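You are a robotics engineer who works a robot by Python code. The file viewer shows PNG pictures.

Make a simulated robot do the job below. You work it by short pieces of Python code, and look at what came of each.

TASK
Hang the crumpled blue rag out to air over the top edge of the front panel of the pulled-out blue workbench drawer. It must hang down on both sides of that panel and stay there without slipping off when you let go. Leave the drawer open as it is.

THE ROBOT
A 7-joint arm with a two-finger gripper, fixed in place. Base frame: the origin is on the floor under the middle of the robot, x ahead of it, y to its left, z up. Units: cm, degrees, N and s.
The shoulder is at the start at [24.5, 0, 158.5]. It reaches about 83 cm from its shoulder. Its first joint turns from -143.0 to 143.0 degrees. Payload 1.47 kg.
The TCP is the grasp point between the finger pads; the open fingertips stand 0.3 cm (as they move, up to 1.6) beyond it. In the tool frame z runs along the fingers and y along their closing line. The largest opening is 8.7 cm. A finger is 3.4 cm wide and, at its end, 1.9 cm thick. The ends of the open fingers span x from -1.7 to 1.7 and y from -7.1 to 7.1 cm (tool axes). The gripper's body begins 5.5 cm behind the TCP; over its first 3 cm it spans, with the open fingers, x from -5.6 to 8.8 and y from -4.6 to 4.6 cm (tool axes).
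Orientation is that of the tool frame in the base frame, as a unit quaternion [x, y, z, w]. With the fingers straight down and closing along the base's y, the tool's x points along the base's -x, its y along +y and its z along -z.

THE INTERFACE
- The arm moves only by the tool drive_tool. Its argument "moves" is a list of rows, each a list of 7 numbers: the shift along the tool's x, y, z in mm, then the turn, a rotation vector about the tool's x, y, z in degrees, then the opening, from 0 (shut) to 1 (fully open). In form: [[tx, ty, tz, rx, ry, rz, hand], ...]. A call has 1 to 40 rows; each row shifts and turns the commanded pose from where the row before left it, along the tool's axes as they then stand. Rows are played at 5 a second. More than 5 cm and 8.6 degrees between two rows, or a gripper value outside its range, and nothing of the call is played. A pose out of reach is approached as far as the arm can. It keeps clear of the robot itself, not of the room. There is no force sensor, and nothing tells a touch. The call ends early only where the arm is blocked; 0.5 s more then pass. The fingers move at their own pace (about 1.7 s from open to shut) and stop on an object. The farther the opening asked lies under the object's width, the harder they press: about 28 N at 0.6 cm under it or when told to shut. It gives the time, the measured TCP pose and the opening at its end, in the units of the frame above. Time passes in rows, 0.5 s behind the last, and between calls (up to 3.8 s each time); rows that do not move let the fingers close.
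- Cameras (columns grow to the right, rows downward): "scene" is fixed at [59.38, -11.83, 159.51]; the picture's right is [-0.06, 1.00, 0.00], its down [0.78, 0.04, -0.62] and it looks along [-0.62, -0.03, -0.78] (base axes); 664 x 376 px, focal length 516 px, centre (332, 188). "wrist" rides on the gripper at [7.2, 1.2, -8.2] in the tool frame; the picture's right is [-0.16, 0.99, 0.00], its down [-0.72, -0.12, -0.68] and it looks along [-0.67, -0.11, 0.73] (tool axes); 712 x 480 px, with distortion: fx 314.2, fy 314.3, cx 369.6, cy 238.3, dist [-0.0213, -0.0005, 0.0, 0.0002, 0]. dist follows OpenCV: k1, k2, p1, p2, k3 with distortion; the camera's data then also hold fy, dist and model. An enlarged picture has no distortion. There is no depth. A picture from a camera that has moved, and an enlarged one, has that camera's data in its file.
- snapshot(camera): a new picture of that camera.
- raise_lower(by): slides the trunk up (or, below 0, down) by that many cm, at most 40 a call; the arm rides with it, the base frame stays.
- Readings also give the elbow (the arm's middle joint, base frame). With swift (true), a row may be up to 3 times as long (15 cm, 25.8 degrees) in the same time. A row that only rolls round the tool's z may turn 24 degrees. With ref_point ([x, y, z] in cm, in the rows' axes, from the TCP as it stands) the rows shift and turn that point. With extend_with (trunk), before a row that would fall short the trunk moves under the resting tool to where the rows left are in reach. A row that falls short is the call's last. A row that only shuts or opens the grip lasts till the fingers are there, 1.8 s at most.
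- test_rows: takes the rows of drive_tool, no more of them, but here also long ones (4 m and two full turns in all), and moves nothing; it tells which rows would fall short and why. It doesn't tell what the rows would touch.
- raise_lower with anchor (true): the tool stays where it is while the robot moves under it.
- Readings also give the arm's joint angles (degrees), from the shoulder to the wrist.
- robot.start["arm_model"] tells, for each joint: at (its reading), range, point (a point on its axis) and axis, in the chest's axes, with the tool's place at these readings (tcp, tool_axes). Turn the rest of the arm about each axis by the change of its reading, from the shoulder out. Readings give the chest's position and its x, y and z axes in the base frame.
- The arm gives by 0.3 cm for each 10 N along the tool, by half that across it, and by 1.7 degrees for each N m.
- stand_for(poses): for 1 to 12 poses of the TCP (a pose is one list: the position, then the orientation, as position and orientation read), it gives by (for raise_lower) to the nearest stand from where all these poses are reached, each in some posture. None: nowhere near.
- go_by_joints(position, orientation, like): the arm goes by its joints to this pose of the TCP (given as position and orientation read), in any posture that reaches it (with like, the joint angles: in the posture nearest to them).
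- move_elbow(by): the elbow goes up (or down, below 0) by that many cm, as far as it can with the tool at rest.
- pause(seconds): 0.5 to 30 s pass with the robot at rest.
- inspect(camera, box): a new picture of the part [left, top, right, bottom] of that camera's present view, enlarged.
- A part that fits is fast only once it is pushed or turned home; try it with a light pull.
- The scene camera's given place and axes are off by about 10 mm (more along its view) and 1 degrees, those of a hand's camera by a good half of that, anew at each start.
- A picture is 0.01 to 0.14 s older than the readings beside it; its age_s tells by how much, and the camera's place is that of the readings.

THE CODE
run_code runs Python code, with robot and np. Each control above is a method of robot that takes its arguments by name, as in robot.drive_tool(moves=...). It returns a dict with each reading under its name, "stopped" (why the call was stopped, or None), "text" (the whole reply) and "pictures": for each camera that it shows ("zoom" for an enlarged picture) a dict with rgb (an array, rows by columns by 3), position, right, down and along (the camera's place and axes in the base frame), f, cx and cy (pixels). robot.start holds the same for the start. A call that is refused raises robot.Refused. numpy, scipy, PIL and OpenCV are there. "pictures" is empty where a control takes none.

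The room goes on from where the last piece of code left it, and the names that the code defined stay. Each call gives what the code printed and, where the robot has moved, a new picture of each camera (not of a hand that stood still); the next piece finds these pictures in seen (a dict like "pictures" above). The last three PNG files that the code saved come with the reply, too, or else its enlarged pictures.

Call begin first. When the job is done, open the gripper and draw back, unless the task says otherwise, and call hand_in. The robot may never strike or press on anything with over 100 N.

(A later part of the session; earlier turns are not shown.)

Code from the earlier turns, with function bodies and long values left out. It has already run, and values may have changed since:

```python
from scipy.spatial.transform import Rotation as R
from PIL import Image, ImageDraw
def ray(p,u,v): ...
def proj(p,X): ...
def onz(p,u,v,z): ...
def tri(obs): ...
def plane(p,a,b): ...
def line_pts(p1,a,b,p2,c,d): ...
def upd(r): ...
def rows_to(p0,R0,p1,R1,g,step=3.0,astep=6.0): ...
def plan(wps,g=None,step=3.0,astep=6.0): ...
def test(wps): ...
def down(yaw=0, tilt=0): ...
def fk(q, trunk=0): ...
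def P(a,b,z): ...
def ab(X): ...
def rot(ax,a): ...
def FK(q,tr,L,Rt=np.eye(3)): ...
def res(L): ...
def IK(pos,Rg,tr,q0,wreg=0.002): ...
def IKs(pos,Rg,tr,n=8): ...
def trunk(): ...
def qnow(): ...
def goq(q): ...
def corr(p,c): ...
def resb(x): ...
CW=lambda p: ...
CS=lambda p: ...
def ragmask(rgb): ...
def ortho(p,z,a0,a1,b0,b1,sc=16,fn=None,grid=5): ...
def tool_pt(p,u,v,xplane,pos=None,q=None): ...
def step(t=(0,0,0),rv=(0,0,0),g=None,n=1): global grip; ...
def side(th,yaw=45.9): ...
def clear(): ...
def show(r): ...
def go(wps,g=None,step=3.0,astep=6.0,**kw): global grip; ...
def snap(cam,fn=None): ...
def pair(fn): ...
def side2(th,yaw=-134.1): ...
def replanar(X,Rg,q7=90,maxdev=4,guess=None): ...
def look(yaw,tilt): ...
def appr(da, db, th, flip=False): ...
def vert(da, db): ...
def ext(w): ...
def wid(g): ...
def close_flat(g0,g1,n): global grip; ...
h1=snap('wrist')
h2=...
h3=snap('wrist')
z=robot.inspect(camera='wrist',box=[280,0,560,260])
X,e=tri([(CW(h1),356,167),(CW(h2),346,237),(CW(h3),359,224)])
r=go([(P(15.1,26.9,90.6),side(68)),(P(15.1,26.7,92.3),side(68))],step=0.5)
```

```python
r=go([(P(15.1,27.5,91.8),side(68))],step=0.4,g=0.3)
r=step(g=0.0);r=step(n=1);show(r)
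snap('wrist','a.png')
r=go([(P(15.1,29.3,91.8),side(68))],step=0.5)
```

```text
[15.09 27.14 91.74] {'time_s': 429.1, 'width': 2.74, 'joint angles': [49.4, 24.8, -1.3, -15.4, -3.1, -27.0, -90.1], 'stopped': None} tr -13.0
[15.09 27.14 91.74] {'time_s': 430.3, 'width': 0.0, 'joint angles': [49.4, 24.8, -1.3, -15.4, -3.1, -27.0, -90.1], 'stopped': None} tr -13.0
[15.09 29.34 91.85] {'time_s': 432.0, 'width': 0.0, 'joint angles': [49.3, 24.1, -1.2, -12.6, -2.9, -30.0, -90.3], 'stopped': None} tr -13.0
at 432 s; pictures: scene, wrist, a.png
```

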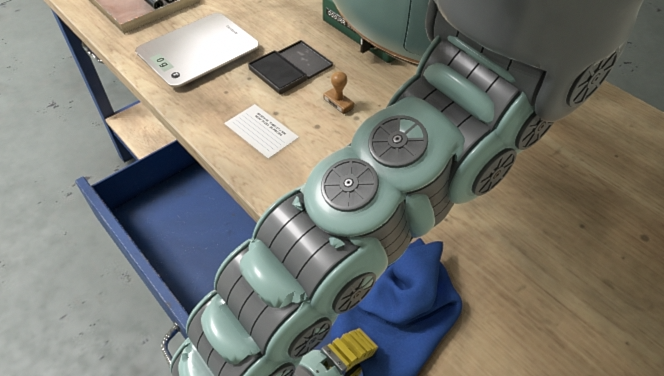

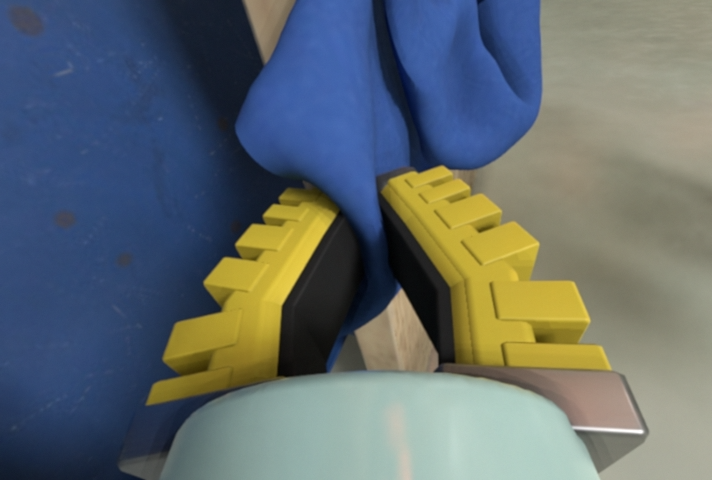

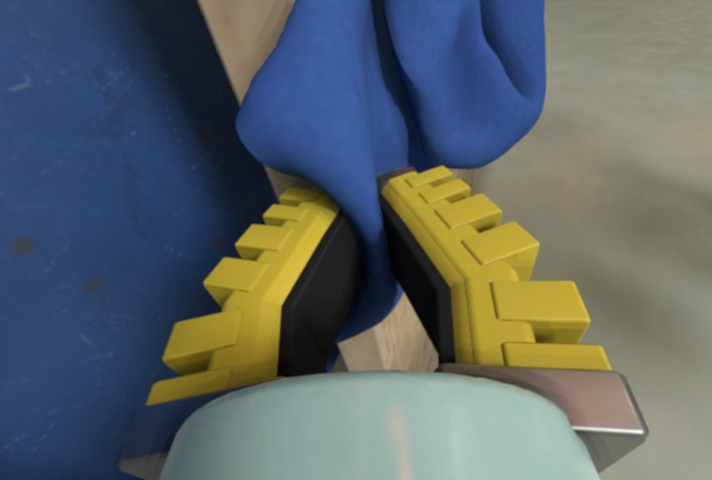

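```python
r=step((0,4,0),g=0.17,n=2);r=step(n=1)
r=go([(P(15.1,26.9,92.4),side(68))],step=0.8)
snap('wrist','a.png')
r=step(g=0.0);r=step(n=1);show(r)
```

```text
[15.07 27.11 92.29] {'time_s': 434.2, 'width': 1.68, 'joint angles': [49.3, 25.4, -1.1, -16.2, -3.1, -26.6, -90.0], 'stopped': None} tr -13.0
[15.08 27.09 92.29] {'time_s': 435.7, 'width': 0.01, 'joint angles': [49.3, 25.4, -1.1, -16.2, -3.1, -26.6, -90.0], 'stopped': None} tr -13.0
at 436 s; pictures: scene, wrist, a.png
```

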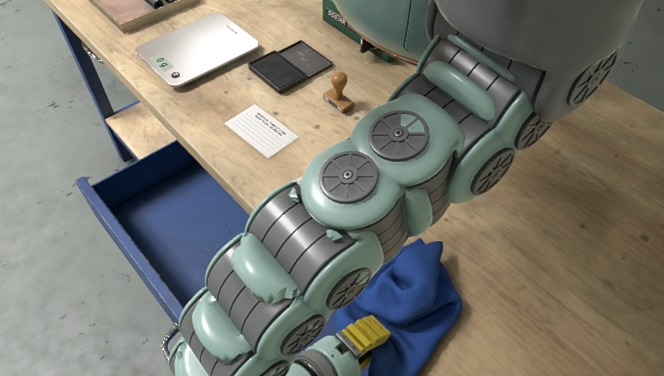

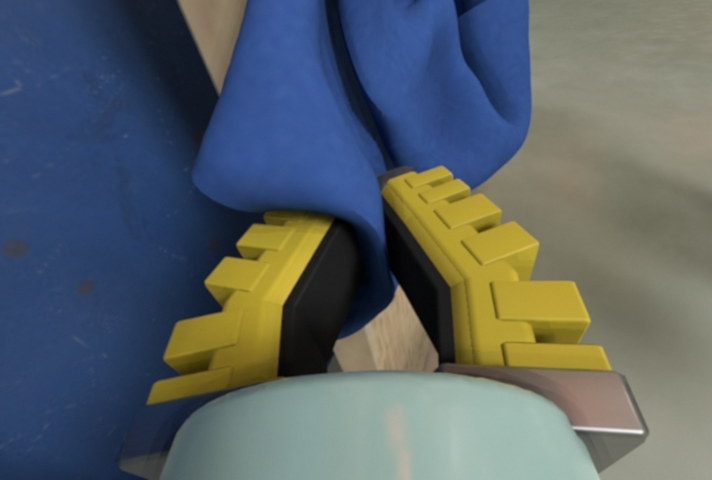

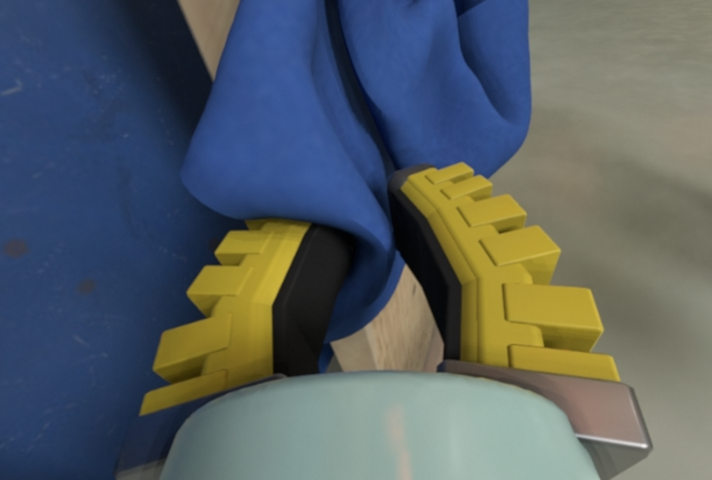

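```python
r=upd(robot.raise_lower(by=8));show(r)
r=upd(robot.raise_lower(by=6,anchor=True));show(r)
pair('a.png')
r=upd(robot.raise_lower(by=8));show(r)
pair('b.png')
r=upd(robot.raise_lower(by=8));show(r)
```

```text
[ 15.01  27.01 100.35] {'time_s': 441.1, 'width': 0.01, 'joint angles': [51.5, 25.6, -2.5, -16.3, -2.8, -26.5, -89.2], 'stopped': None} tr -5.0
[ 15.08  26.9  100.25] {'time_s': 442.6, 'width': 0.01, 'joint angles': [50.8, 18.6, -1.5, -7.2, -4.5, -31.7, -90.2], 'stopped': None} tr 0.7
[ 15.15  26.99 108.32] {'time_s': 444.7, 'width': 0.01, 'joint angles': [51.0, 18.4, -1.6, -7.0, -4.7, -31.8, -90.2], 'stopped': None} tr 8.9
[ 15.09  26.96 116.25] {'time_s': 446.8, 'width': 0.01, 'joint angles': [51.3, 18.4, -1.8, -7.0, -4.8, -31.8, -90.0], 'stopped': None} tr 16.9
at 447 s; pictures: scene, wrist, a.png, b.png
```

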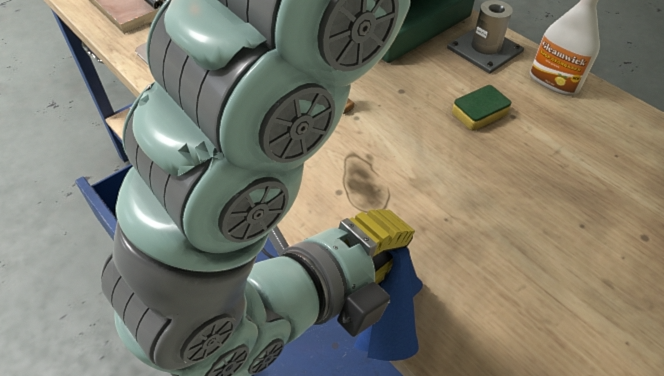

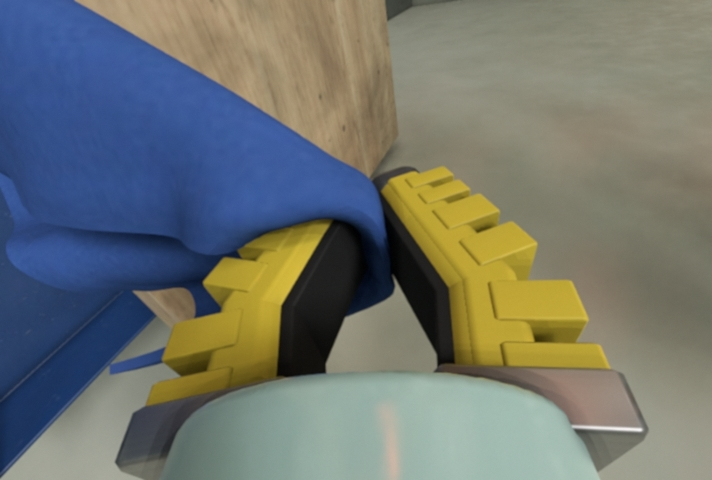

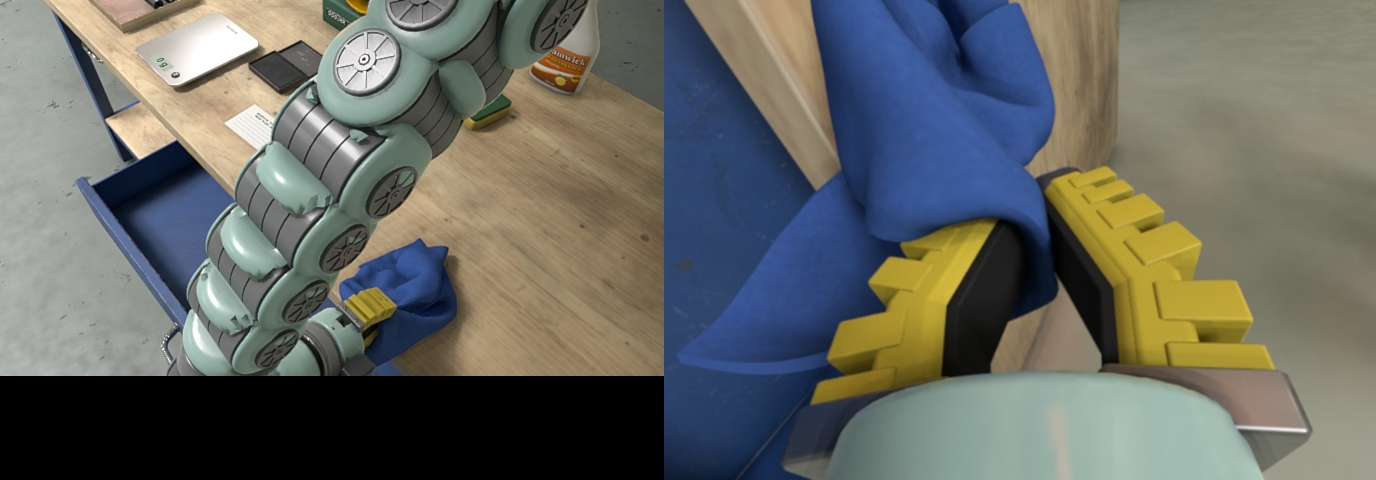

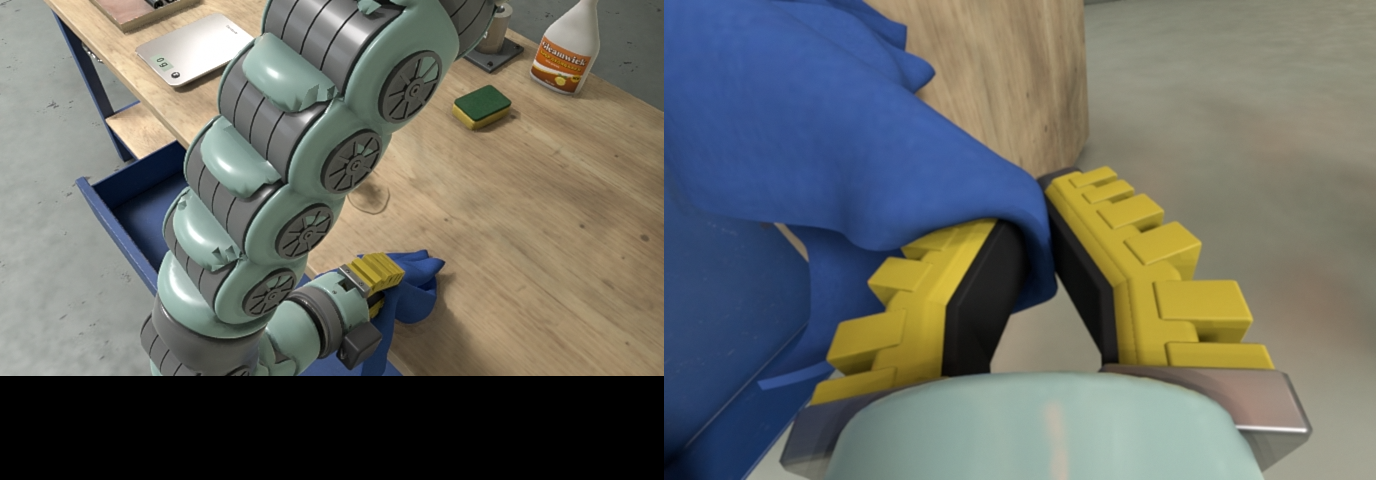

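```python
r=upd(robot.raise_lower(by=8));show(r)
r=upd(robot.raise_lower(by=4,anchor=True));show(r)
r=replanar(P(15,27,124),side(42),maxdev=5,guess=np.array([48,3,0,14,0,-35,-92.]))
if r is not None:
    r=go([(P(14,20,126),side(15))],step=1.5,astep=4)
    r=upd(robot.pause(seconds=1))
```

```text
[ 15.09  27.03 124.41] {'time_s': 452.3, 'width': 0.01, 'joint angles': [51.0, 18.4, -1.6, -7.0, -4.6, -31.8, -90.2], 'stopped': None} tr 24.8
[ 15.07  27.03 124.41] {'time_s': 454.0, 'width': 0.01, 'joint angles': [50.7, 13.2, -1.4, 1.2, -5.7, -37.4, -91.7], 'stopped': None} tr 26.7
  !! out of reach, approached as far as the arm can: row 1
target [  76.49   -2.07  -21.71   21.4   -65.43  -39.   -122.84] err 0.01 dev 4.6 zmin 120.3
[ 14.95  27.01 123.91] {'time_s': 461.8, 'width': 0.01, 'joint angles': [82.3, -2.5, -24.0, 20.2, -71.4, -37.6, -123.1], 'stopped': None} tr 27.0
[ 13.97  19.96 125.84] {'time_s': 463.7, 'width': 0.01, 'joint angles': [61.3, -13.1, -31.6, 34.8, -57.2, -29.6, -148.9], 'stopped': None} tr 28.2
at 465 s; pictures: scene, wrist
```

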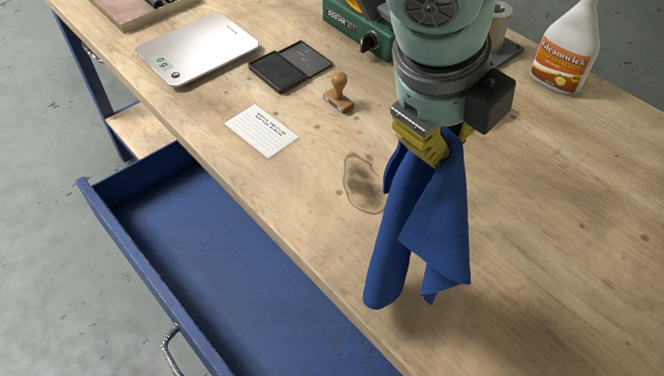

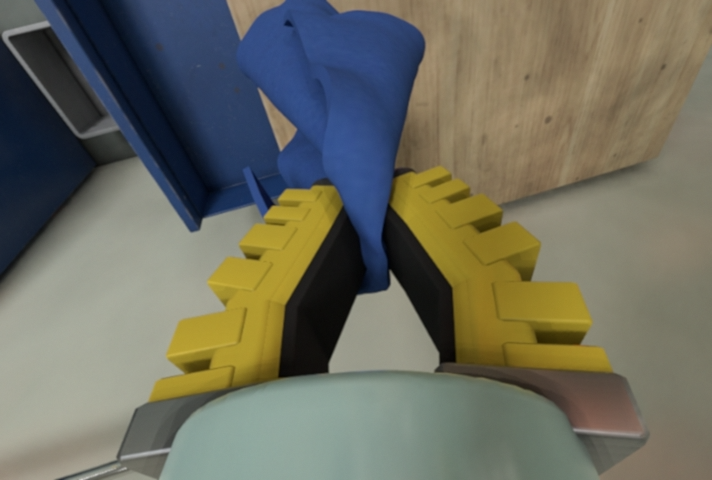

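```python
path=[(4,120,15,24),(6,112,20,16),(12,106,25,10),(19,101,30,4),(26,95,35,-2),(31,91,40,-8)]
a,z,th,tr=path[-1]
for q in IKs(P(a,43.6,z),appr(-1,0,th,False),tr,14):
    qs=[q];ok=True
    for a_,z_,th_,tr_ in path[-2::-1]:
        q2,e=IK(P(a_,43.6,z_),appr(-1,0,th_,False),tr_,qs[-1]);qs.append(q2);ok&=e<0.2
    print(ok,qs[0].round(0),qs[2].round(0),qs[-1].round(0))
print(qnow(),trunk())
```

```text
True [ 27.  14. -18.   5. 129.  34.  55.] [ 29.   2. -11.  21. 130.  33.  16.] [ 60.   1.  -1.  24. 163.  31. -17.]
True [  31.   15.  -19.    2.  -50.  -33. -121.] [  44.    2.  -20.   19.  -69.  -30. -168.] [  37.   -1.   19.   23.   23.  -30. -172.]
True [ -24.   13.   11.    9.   -8.  -35. -131.] [  -3.    1.   15.   21.    7.  -37. -139.] [  27.   -2.   25.   22.   36.  -29. -165.]
True [ -26.   13.   12.    8.   -6.  -35. -131.] [  -4.    1.   16.   21.    9.  -37. -138.] [  26.   -2.   26.   21.   38.  -29. -164.]
True [-12.  12.   4.  10. 161.  36.  48.] [  9.   2.   5.  22. 164.  37.  29.] [ 59.   1.  -1.  24. 164.  31. -17.]
True [ 26.  13. -17.   5. 129.  34.  54.] [ 28.   3. -10.  21. 132.  33.  16.] [ 59.   1.  -1.  24. 164.  31. -17.]
True [ 30.  15. -19.   3. 129.  33.  58.] [ 31.   2. -12.  20. 128.  33.  15.] [ 61.   1.  -2.  24. 161.  31. -19.]
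True [ 25.  13. -16.   6. 130.  34.  53.] [ 27.   3.  -9.  21. 133.  33.  16.] [ 59.   1.  -1.  24. 164.  31. -17.]
False [ -36.   15.   17.    4.   -1.  -32. -131.] [ -47.   20.   33.  -13.   -1.  -13. -154.] [  15.   25.   27.  -17.  -31.   -3. -172.]
False [ -36.   14.   17.    4.   -1.  -32. -131.] [ -52.   19.   33.  -12.    7.  -14. -157.] [  15.   25.   27.  -17.  -31.   -3. -172.]
[  60.9  -13.1  -31.8   34.8  -57.5  -29.6 -148.8] 28.189999999999998
at 465 s; pictures: none, as the robot has not moved
```

```python
r=replanar(P(13,28,123),side(15),maxdev=6,guess=np.array([52,-6,0,26,0,-33,-98.]))
if r is not None:
    r=replanar(P(9,36,123),appr(-0.7,-0.7,15,False),maxdev=6,guess=np.array([40,-4,14,25,20,-31,-135.]))
if r is not None:
    r=replanar(P(6,43.6,123),appr(-1,0,20,False),maxdev=6,guess=np.array([27,-2,25,22,36,-29,-165.]))
r=upd(robot.pause(seconds=1.5))
```

```text
target [  56.59   -7.82    2.46   30.43    1.8   -37.64 -100.62] err 0.0 dev 4.4 zmin 123.0
[ 13.    28.01 122.96] {'time_s': 471.4, 'width': 0.01, 'joint angles': [55.9, -7.9, 3.3, 30.5, 3.7, -37.7, -99.1], 'stopped': None} tr 28.1
target [  41.26   -3.22   12.83   26.35   16.33  -35.46 -127.15] err 0.0 dev 0.6 zmin 122.6
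[  8.89  35.98 123.06] {'time_s': 472.9, 'width': 0.01, 'joint angles': [41.0, -3.2, 13.0, 26.3, 16.8, -35.4, -127.0], 'stopped': None} tr 28.1
target [  19.5    -1.76   22.61   21.16   27.03  -29.48 -157.49] err 0.0 dev 1.0 zmin 122.4
[  6.05  43.68 123.04] {'time_s': 474.3, 'width': 0.01, 'joint angles': [20.2, -1.5, 22.1, 21.1, 25.9, -29.6, -158.6], 'stopped': None} tr 28.1
at 476 s; pictures: scene, wrist
```

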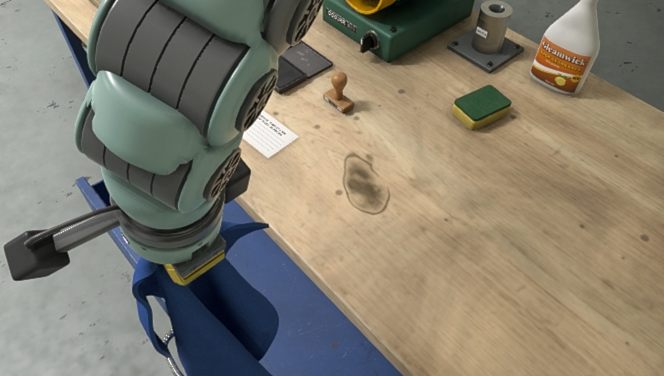

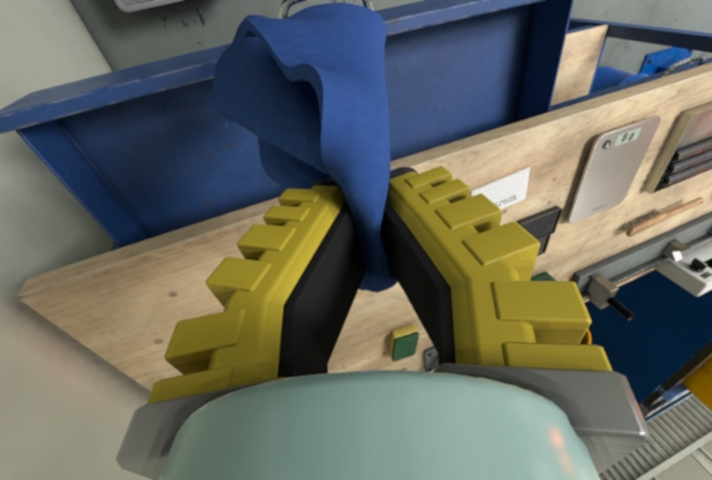

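```python
Rs=appr(-1,0,20,False)
t=test([(P(-5,43.6,122),Rs)])
r=replanar(P(-4,43.6,122),Rs,maxdev=5,guess=qnow()+[15,0,0,0,10,0,0])
r=upd(robot.pause(seconds=1.5))
k1,k2=pair('a.png')
z=robot.inspect(camera='scene',box=[60,180,380,376]);Image.fromarray(z['pictures']['zoom']['rgb']).save('z.png')
```

```text
every row is in reach
target [   5.79   -3.23   30.54   12.19   51.81  -21.65 -172.  ] err 0.02 dev 2.3 zmin 121.0
[ -3.96  43.7  121.96] {'time_s': 481.4, 'width': 0.01, 'joint angles': [8.1, -2.4, 29.9, 12.3, 49.4, -21.9, -173.7], 'stopped': None} tr 28.2
at 483 s; pictures: scene, wrist, a.png, z.png
```

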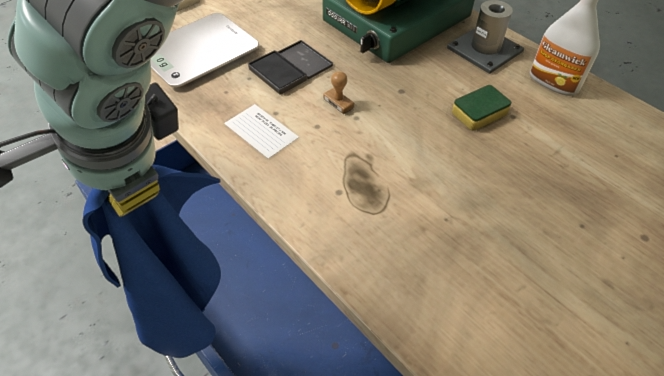

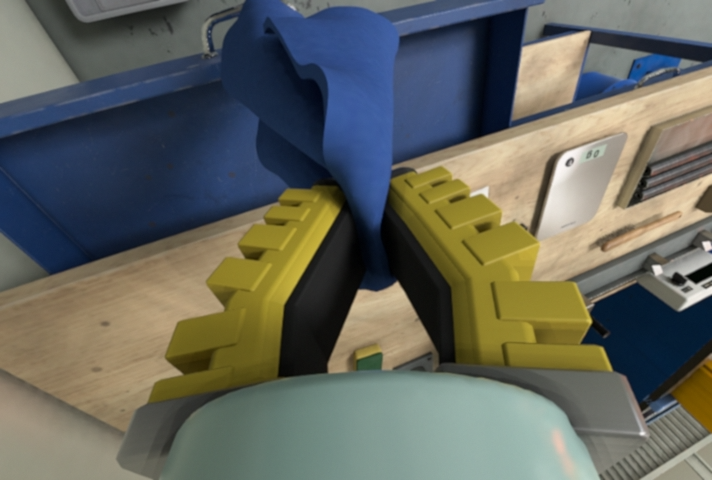

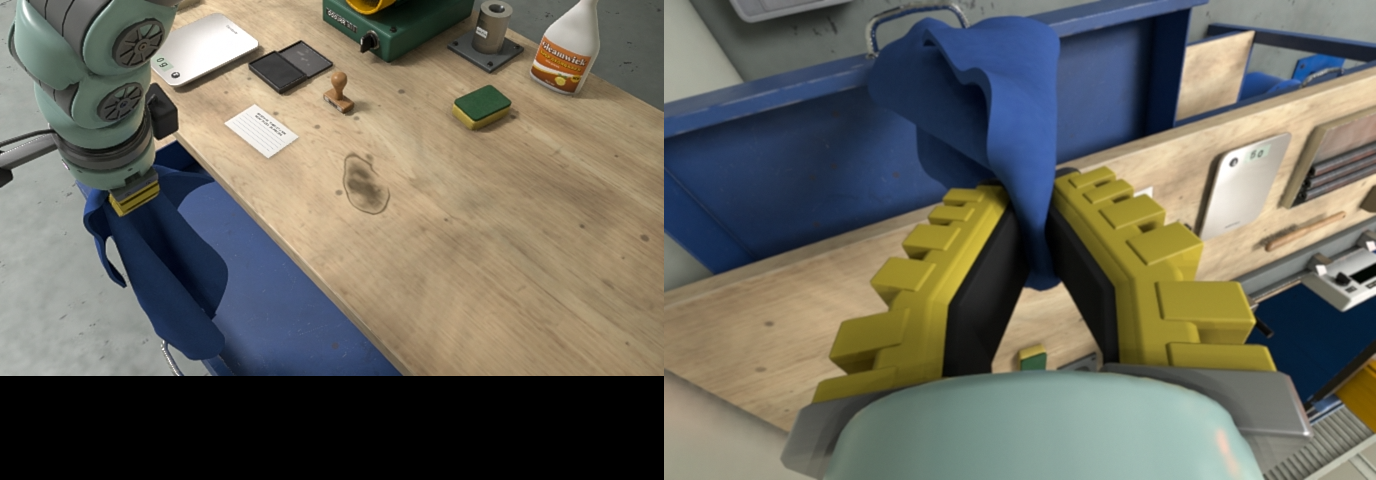

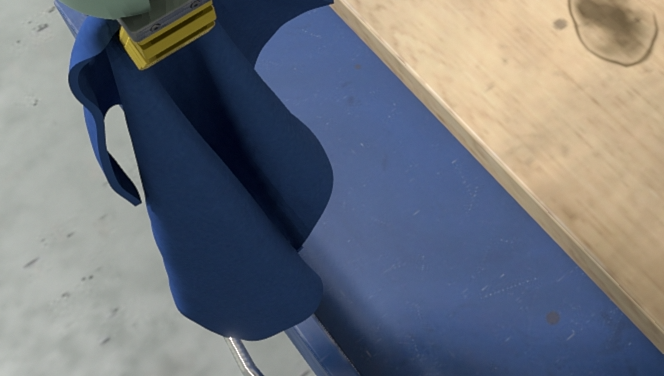

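```python
Rs=R.from_euler('z',-25,degrees=True)*appr(-1,0,18,False)
r=go([(P(-4,44,121),Rs)],step=1,astep=3)
r=upd(robot.pause(seconds=4))
k1,k2=pair('a.png')
I=Image.fromarray(k1['rgb']).resize((664*3,376*3),Image.LANCZOS);D=ImageDraw.Draw(I)
for zz,col in ((85.8,'yellow'),(90,'red'),(93,'lime')):
    pts=[tuple(3*proj(CS(k1),P(a,43.6,zz))) for a in (-20,-10,0,10)]
    D.line(pts,fill=col)
    for p_ in pts: D.ellipse([p_[0]-3,p_[1]-3,p_[0]+3,p_[1]+3],fill=col)
I.crop((150,450,1000,1128)).save('z.png')
```

```text
[ -3.99  44.01 121.16] {'time_s': 489.7, 'width': 0.01, 'joint angles': [8.0, 6.9, 26.9, 2.5, 38.8, -20.5, -173.7], 'stopped': None} tr 28.2
at 494 s; pictures: scene, wrist, a.png, z.png
```

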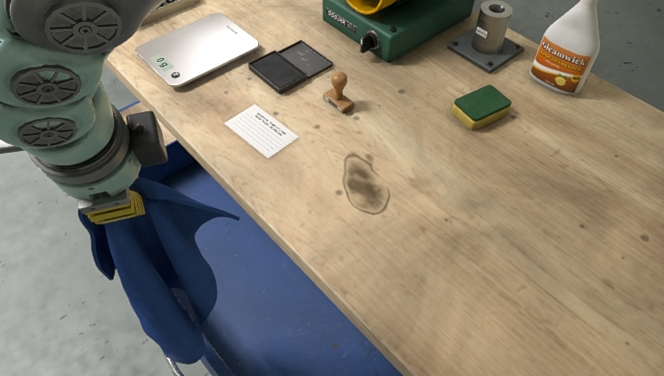

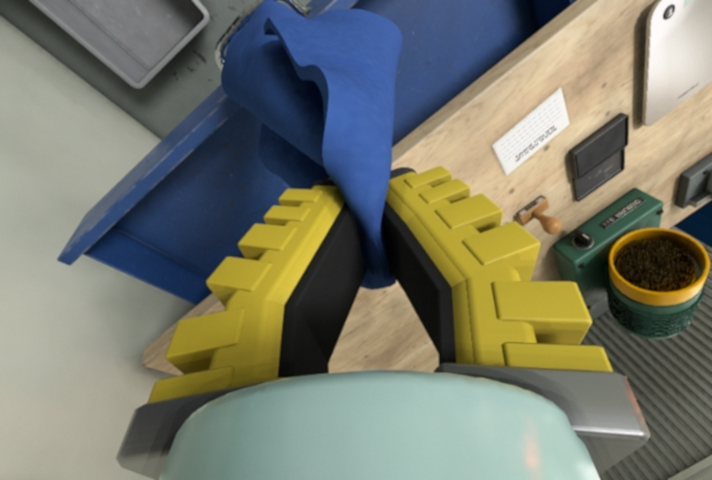

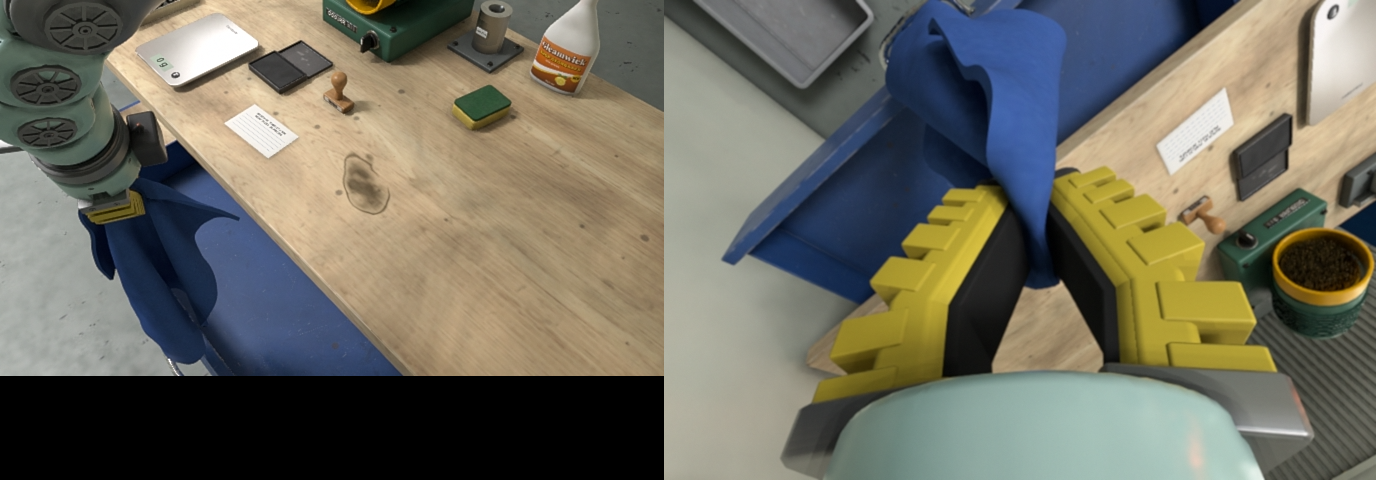

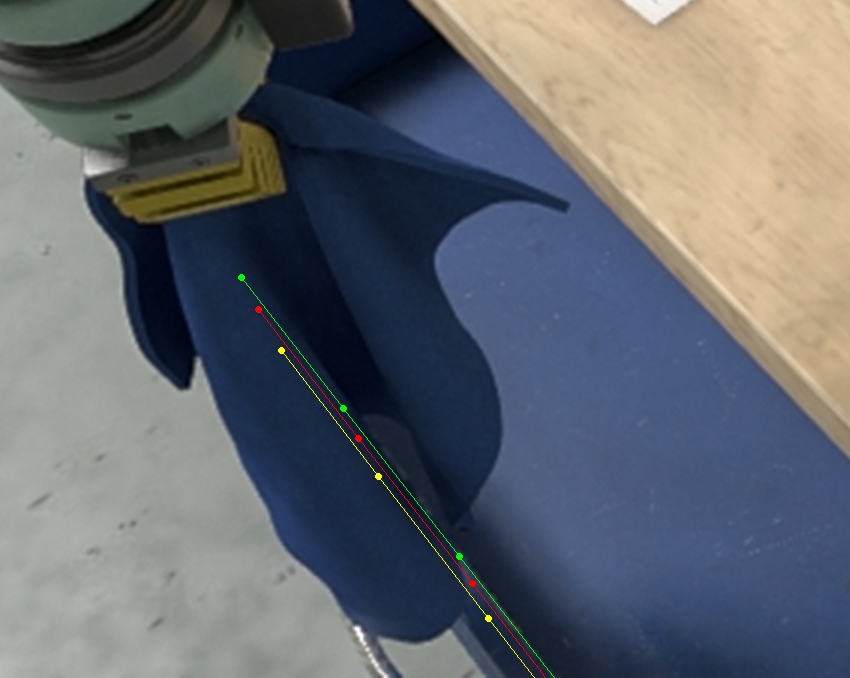

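```python
def sview(fn,box=(40,150,360,376)):
    z=robot.inspect(camera='scene',box=list(box));p=z['pictures']['zoom'];Image.fromarray(p['rgb']).save(fn);return p
r=go([(P(-4,45.2,121),Rs)],step=0.3)
r=upd(robot.pause(seconds=2))
sview('a.png')
r=upd(robot.raise_lower(by=-4));show(r)
sview('b.png')
r=go([(P(-2.5,45.2,117),Rs)],step=0.5)
r=upd(robot.raise_lower(by=-3));show(r)
sview('c.png')
```

```text
[ -4.1   45.27 120.98] {'time_s': 499.1, 'width': 0.01, 'joint angles': [22.1, 8.8, 22.5, 4.9, 25.1, -21.4, -172.6], 'stopped': None} tr 28.1
[ -4.07  45.21 117.02] {'time_s': 502.3, 'width': 0.01, 'joint angles': [24.2, 8.8, 21.7, 5.4, 23.4, -21.7, -172.0], 'stopped': None} tr 24.2
[ -2.46  45.24 116.84] {'time_s': 503.7, 'width': 0.01, 'joint angles': [22.7, 7.0, 21.7, 7.8, 25.1, -23.3, -166.4], 'stopped': None} tr 24.3
[ -2.43  45.22 113.95] {'time_s': 504.7, 'width': 0.01, 'joint angles': [21.5, 7.2, 22.0, 7.2, 25.8, -22.8, -167.0], 'stopped': None} tr 21.4
at 505 s; pictures: scene, wrist, a.png, b.png, c.png
```

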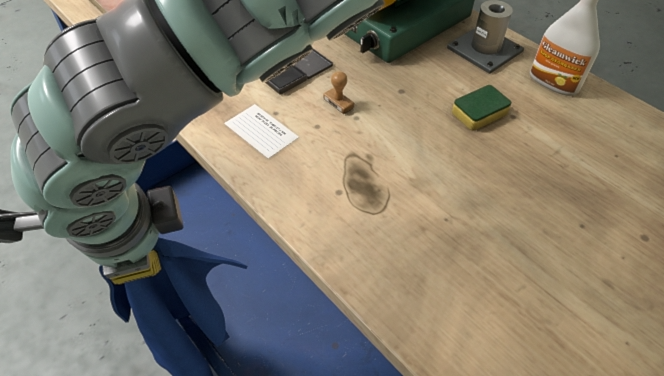

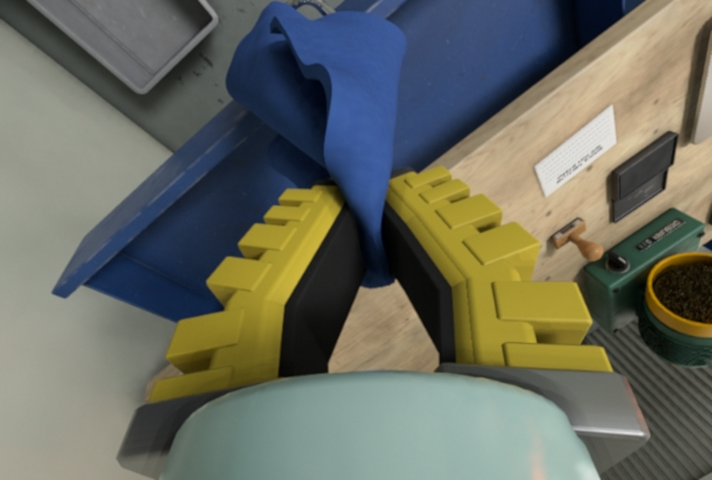

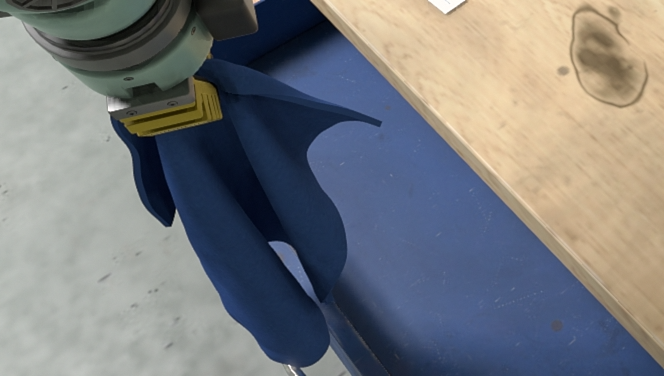

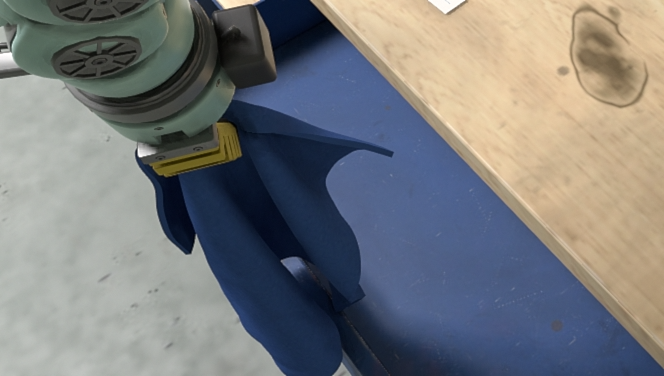

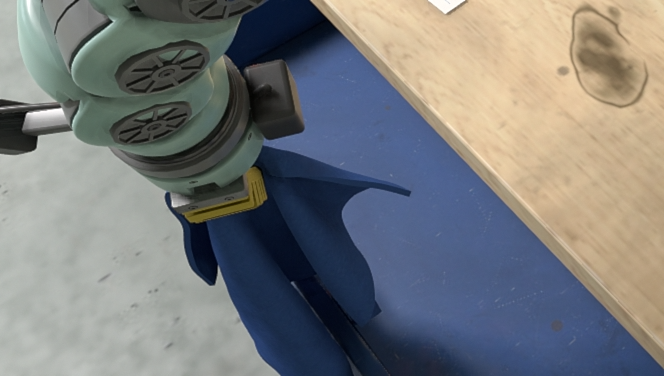

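```python
Rs1=R.from_euler('z',-15,degrees=True)*appr(-1,0,22,False)
r=go([(P(5,44.8,112),Rs1)],step=0.8,astep=3)
pair('a.png')
r=upd(robot.raise_lower(by=-2));show(r)
r=go([(P(13,44.5,109.5),Rs1)],step=0.8,astep=3)
```

```text
[  5.02  44.91 111.86] {'time_s': 510.9, 'width': 0.01, 'joint angles': [12.3, 4.1, 18.3, 11.1, 18.2, -24.8, -153.1], 'stopped': None} tr 21.4
[  4.97  44.83 109.88] {'time_s': 512.5, 'width': 0.01, 'joint angles': [10.1, 3.7, 19.4, 11.2, 20.9, -24.9, -152.4], 'stopped': None} tr 19.2
[ 13.    44.43 109.62] {'time_s': 514.9, 'width': 0.01, 'joint angles': [4.6, 3.9, 15.6, 13.1, 15.0, -27.6, -141.0], 'stopped': None} tr 19.2
at 515 s; pictures: scene, wrist, a.png
```

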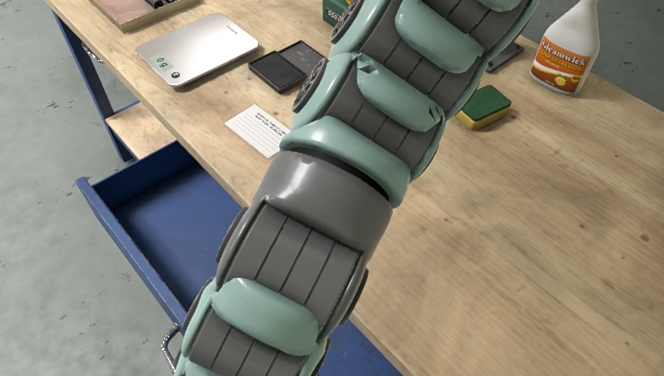

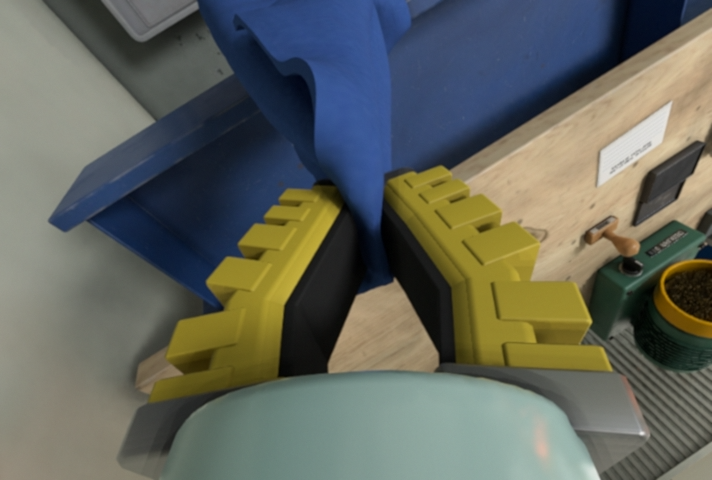

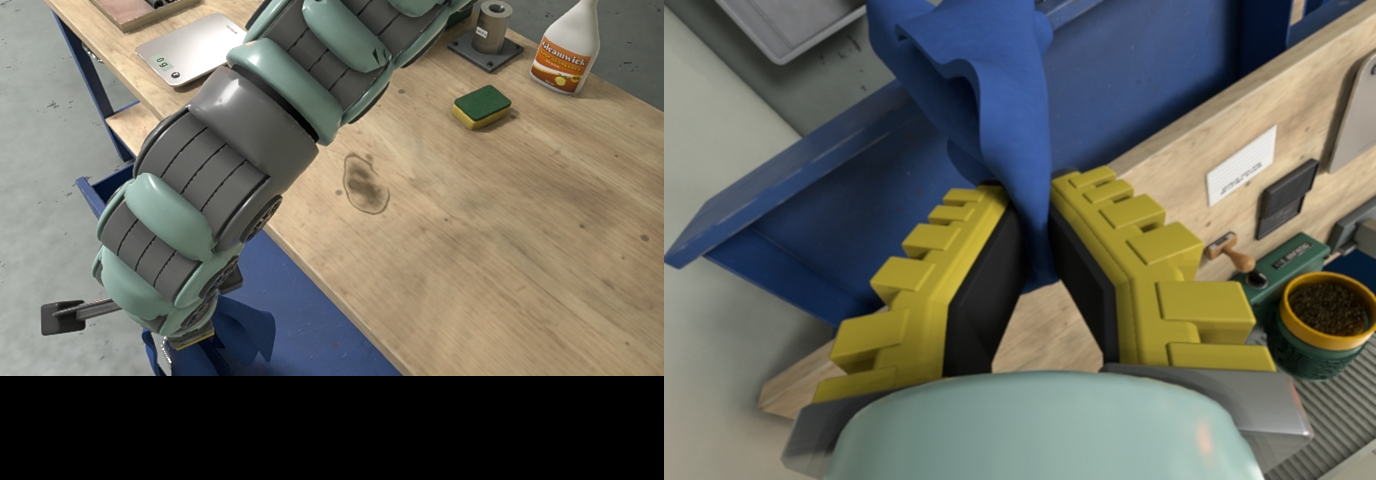

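```python
w=seen['wrist'];print(ab(onz(CW(w),410,15,86)))
Rs2=R.from_euler('z',-8,degrees=True)*appr(-1,0,28,False)
r=upd(robot.raise_lower(by=-3));show(r)
r=go([(P(19,44.2,106),Rs2)],step=0.8,astep=3)
pair('a.png')
r=upd(robot.raise_lower(by=-4));show(r)
r=go([(P(22,44.1,102),Rs2)],step=0.8,astep=3)
r=upd(robot.raise_lower(by=-4,anchor=True));show(r)
```

```text
[-1.19 42.94 86.  ]
[ 12.89  44.46 106.61] {'time_s': 519.8, 'width': 0.01, 'joint angles': [7.0, 4.0, 14.6, 13.5, 12.6, -27.8, -141.7], 'stopped': None} tr 16.1
[ 19.06  44.18 106.01] {'time_s': 521.9, 'width': 0.01, 'joint angles': [-5.0, 7.4, 11.3, 9.1, 1.1, -27.0, -136.1], 'stopped': None} tr 16.1
[ 19.11  44.2  102.2 ] {'time_s': 523.6, 'width': 0.01, 'joint angles': [-4.6, 7.6, 11.0, 8.7, 0.4, -26.5, -136.1], 'stopped': None} tr 12.4
[ 21.92  44.03 101.88] {'time_s': 524.8, 'width': 0.01, 'joint angles': [-0.3, 9.7, 6.7, 6.9, -8.7, -25.8, -133.5], 'stopped': None} tr 12.4
[ 21.9   44.2  101.91] {'time_s': 526.4, 'width': 0.01, 'joint angles': [0.7, 5.8, 7.8, 15.4, -5.2, -33.1, -136.4], 'stopped': None} tr 8.3
at 526 s; pictures: scene, wrist, a.png
```

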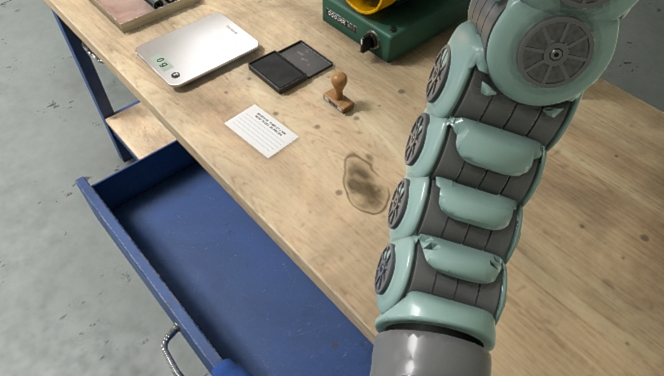

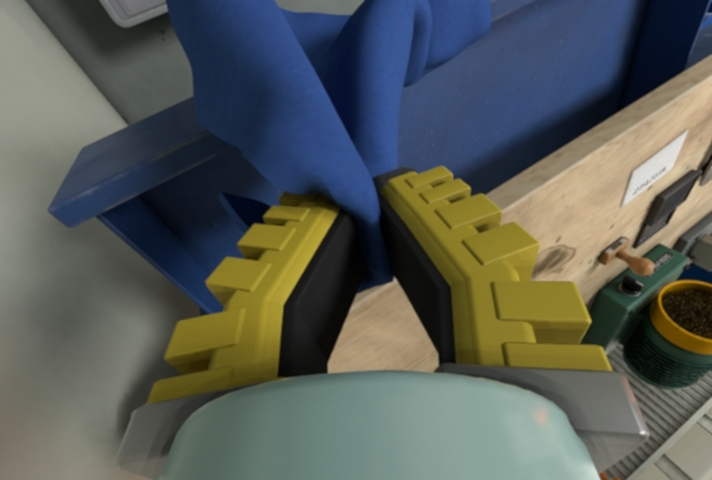

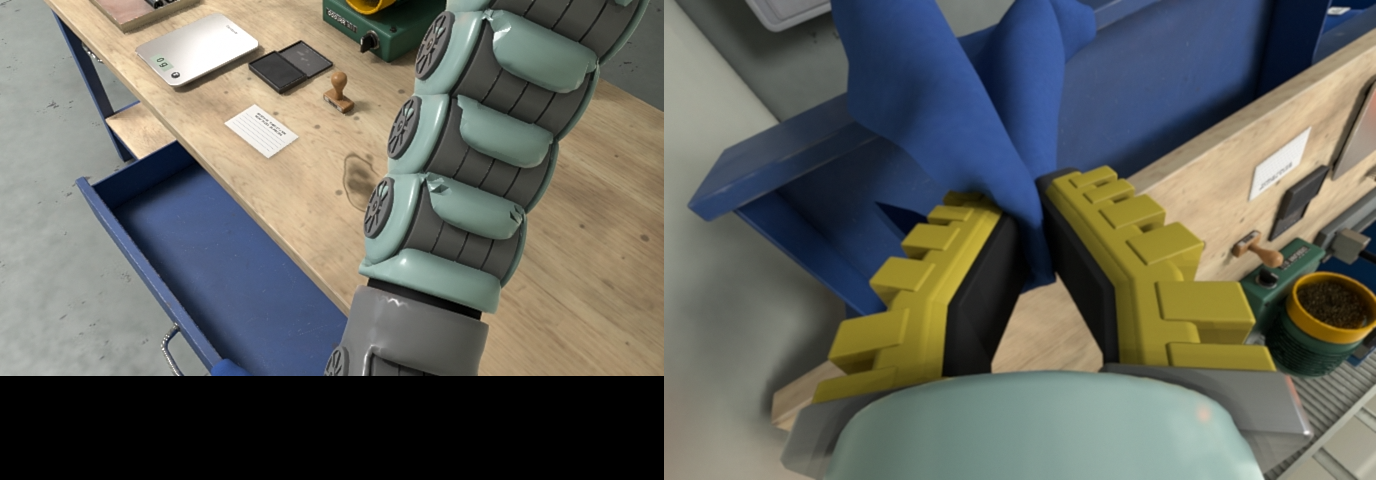

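```python
Rs3=appr(-1,0,35,False)
r=upd(robot.raise_lower(by=-3));show(r)
r=go([(P(25,44.0,99),Rs3)],step=0.8,astep=3)
r=upd(robot.raise_lower(by=-3));show(r)
pair('a.png')
r=upd(robot.raise_lower(by=-3,anchor=True));show(r)
r=go([(P(28,43.9,96),Rs3)],step=0.8,astep=3)
r=upd(robot.raise_lower(by=-3));show(r)
```

```text
[22. 44. 99.] {'time_s': 531.4, 'width': 0.01, 'joint angles': [0.7, 5.9, 7.7, 15.2, -5.3, -33.0, -136.3], 'stopped': None} tr 5.5
[25.03 44.24 98.99] {'time_s': 532.7, 'width': 0.01, 'joint angles': [-8.2, 9.2, 6.8, 10.3, -12.6, -31.3, -135.0], 'stopped': None} tr 5.5
[24.96 44.23 95.88] {'time_s': 533.8, 'width': 0.01, 'joint angles': [-19.0, 8.8, 12.2, 9.7, -1.6, -31.3, -133.5], 'stopped': None} tr 2.1
[24.92 44.16 95.94] {'time_s': 535.5, 'width': 0.01, 'joint angles': [-16.2, 6.4, 12.9, 15.2, 0.6, -36.2, -134.5], 'stopped': None} tr -0.8
[27.38 44.02 96.06] {'time_s': 536.6, 'width': 0.01, 'joint angles': [-19.2, 8.7, 11.8, 12.6, -1.9, -35.2, -132.7], 'stopped': None} tr -1.0
[28.03 43.8  93.04] {'time_s': 537.6, 'width': 0.01, 'joint angles': [-20.3, 8.7, 12.3, 12.6, -0.8, -35.3, -132.5], 'stopped': None} tr -3.9
at 538 s; pictures: scene, wrist, a.png
```

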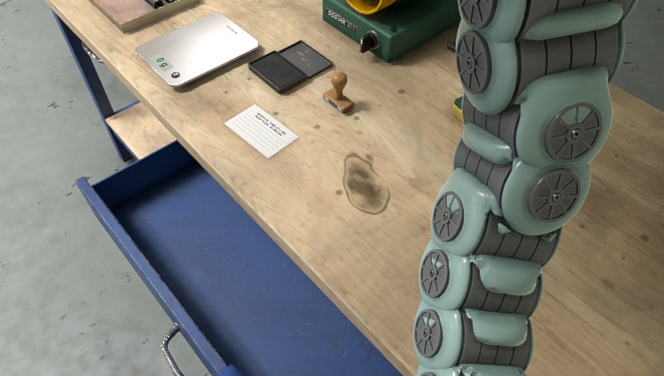

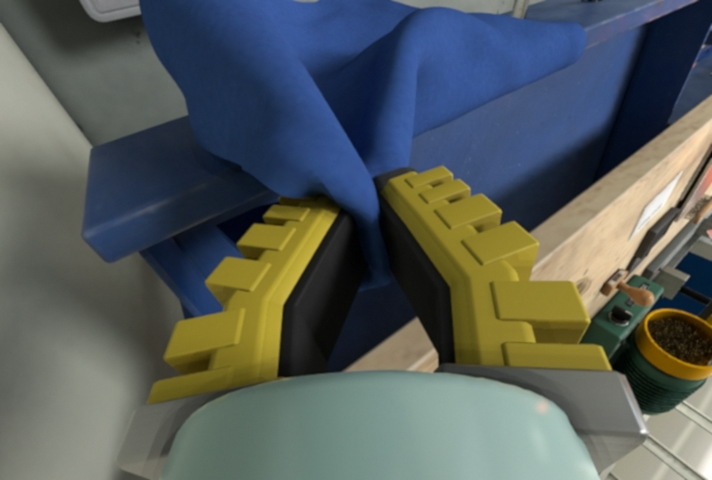

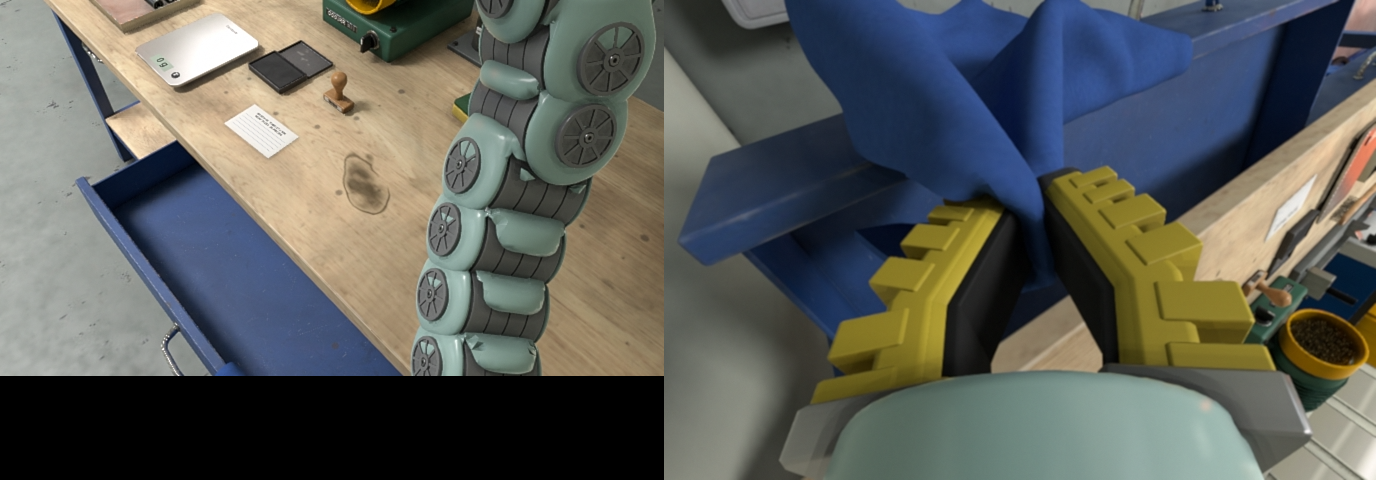

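```python
r=go([(P(31,43.6,92.5),Rs3)],step=0.6)
r=upd(robot.raise_lower(by=-2));show(r)
m1=snap('wrist');Image.fromarray(m1['rgb']).resize((1424,960),Image.LANCZOS).save('w.png')
```

```text
[28.24 43.68 91.85] {'time_s': 543.6, 'width': 0.01, 'joint angles': [-21.3, 10.0, 11.7, 9.9, -2.3, -33.1, -131.6], 'stopped': 'stopped in row 5: the arm was blocked; the commanded pose is now the measured one'} tr -3.9
  !! stopped in row 5: the arm was blocked; the commanded pose is now the measured one
[28.27 43.73 89.89] {'time_s': 544.7, 'width': 0.01, 'joint angles': [-33.4, 9.4, 18.1, 8.9, 10.0, -32.9, -130.9], 'stopped': None} tr -6.6
at 545 s; pictures: scene, wrist, w.png
```

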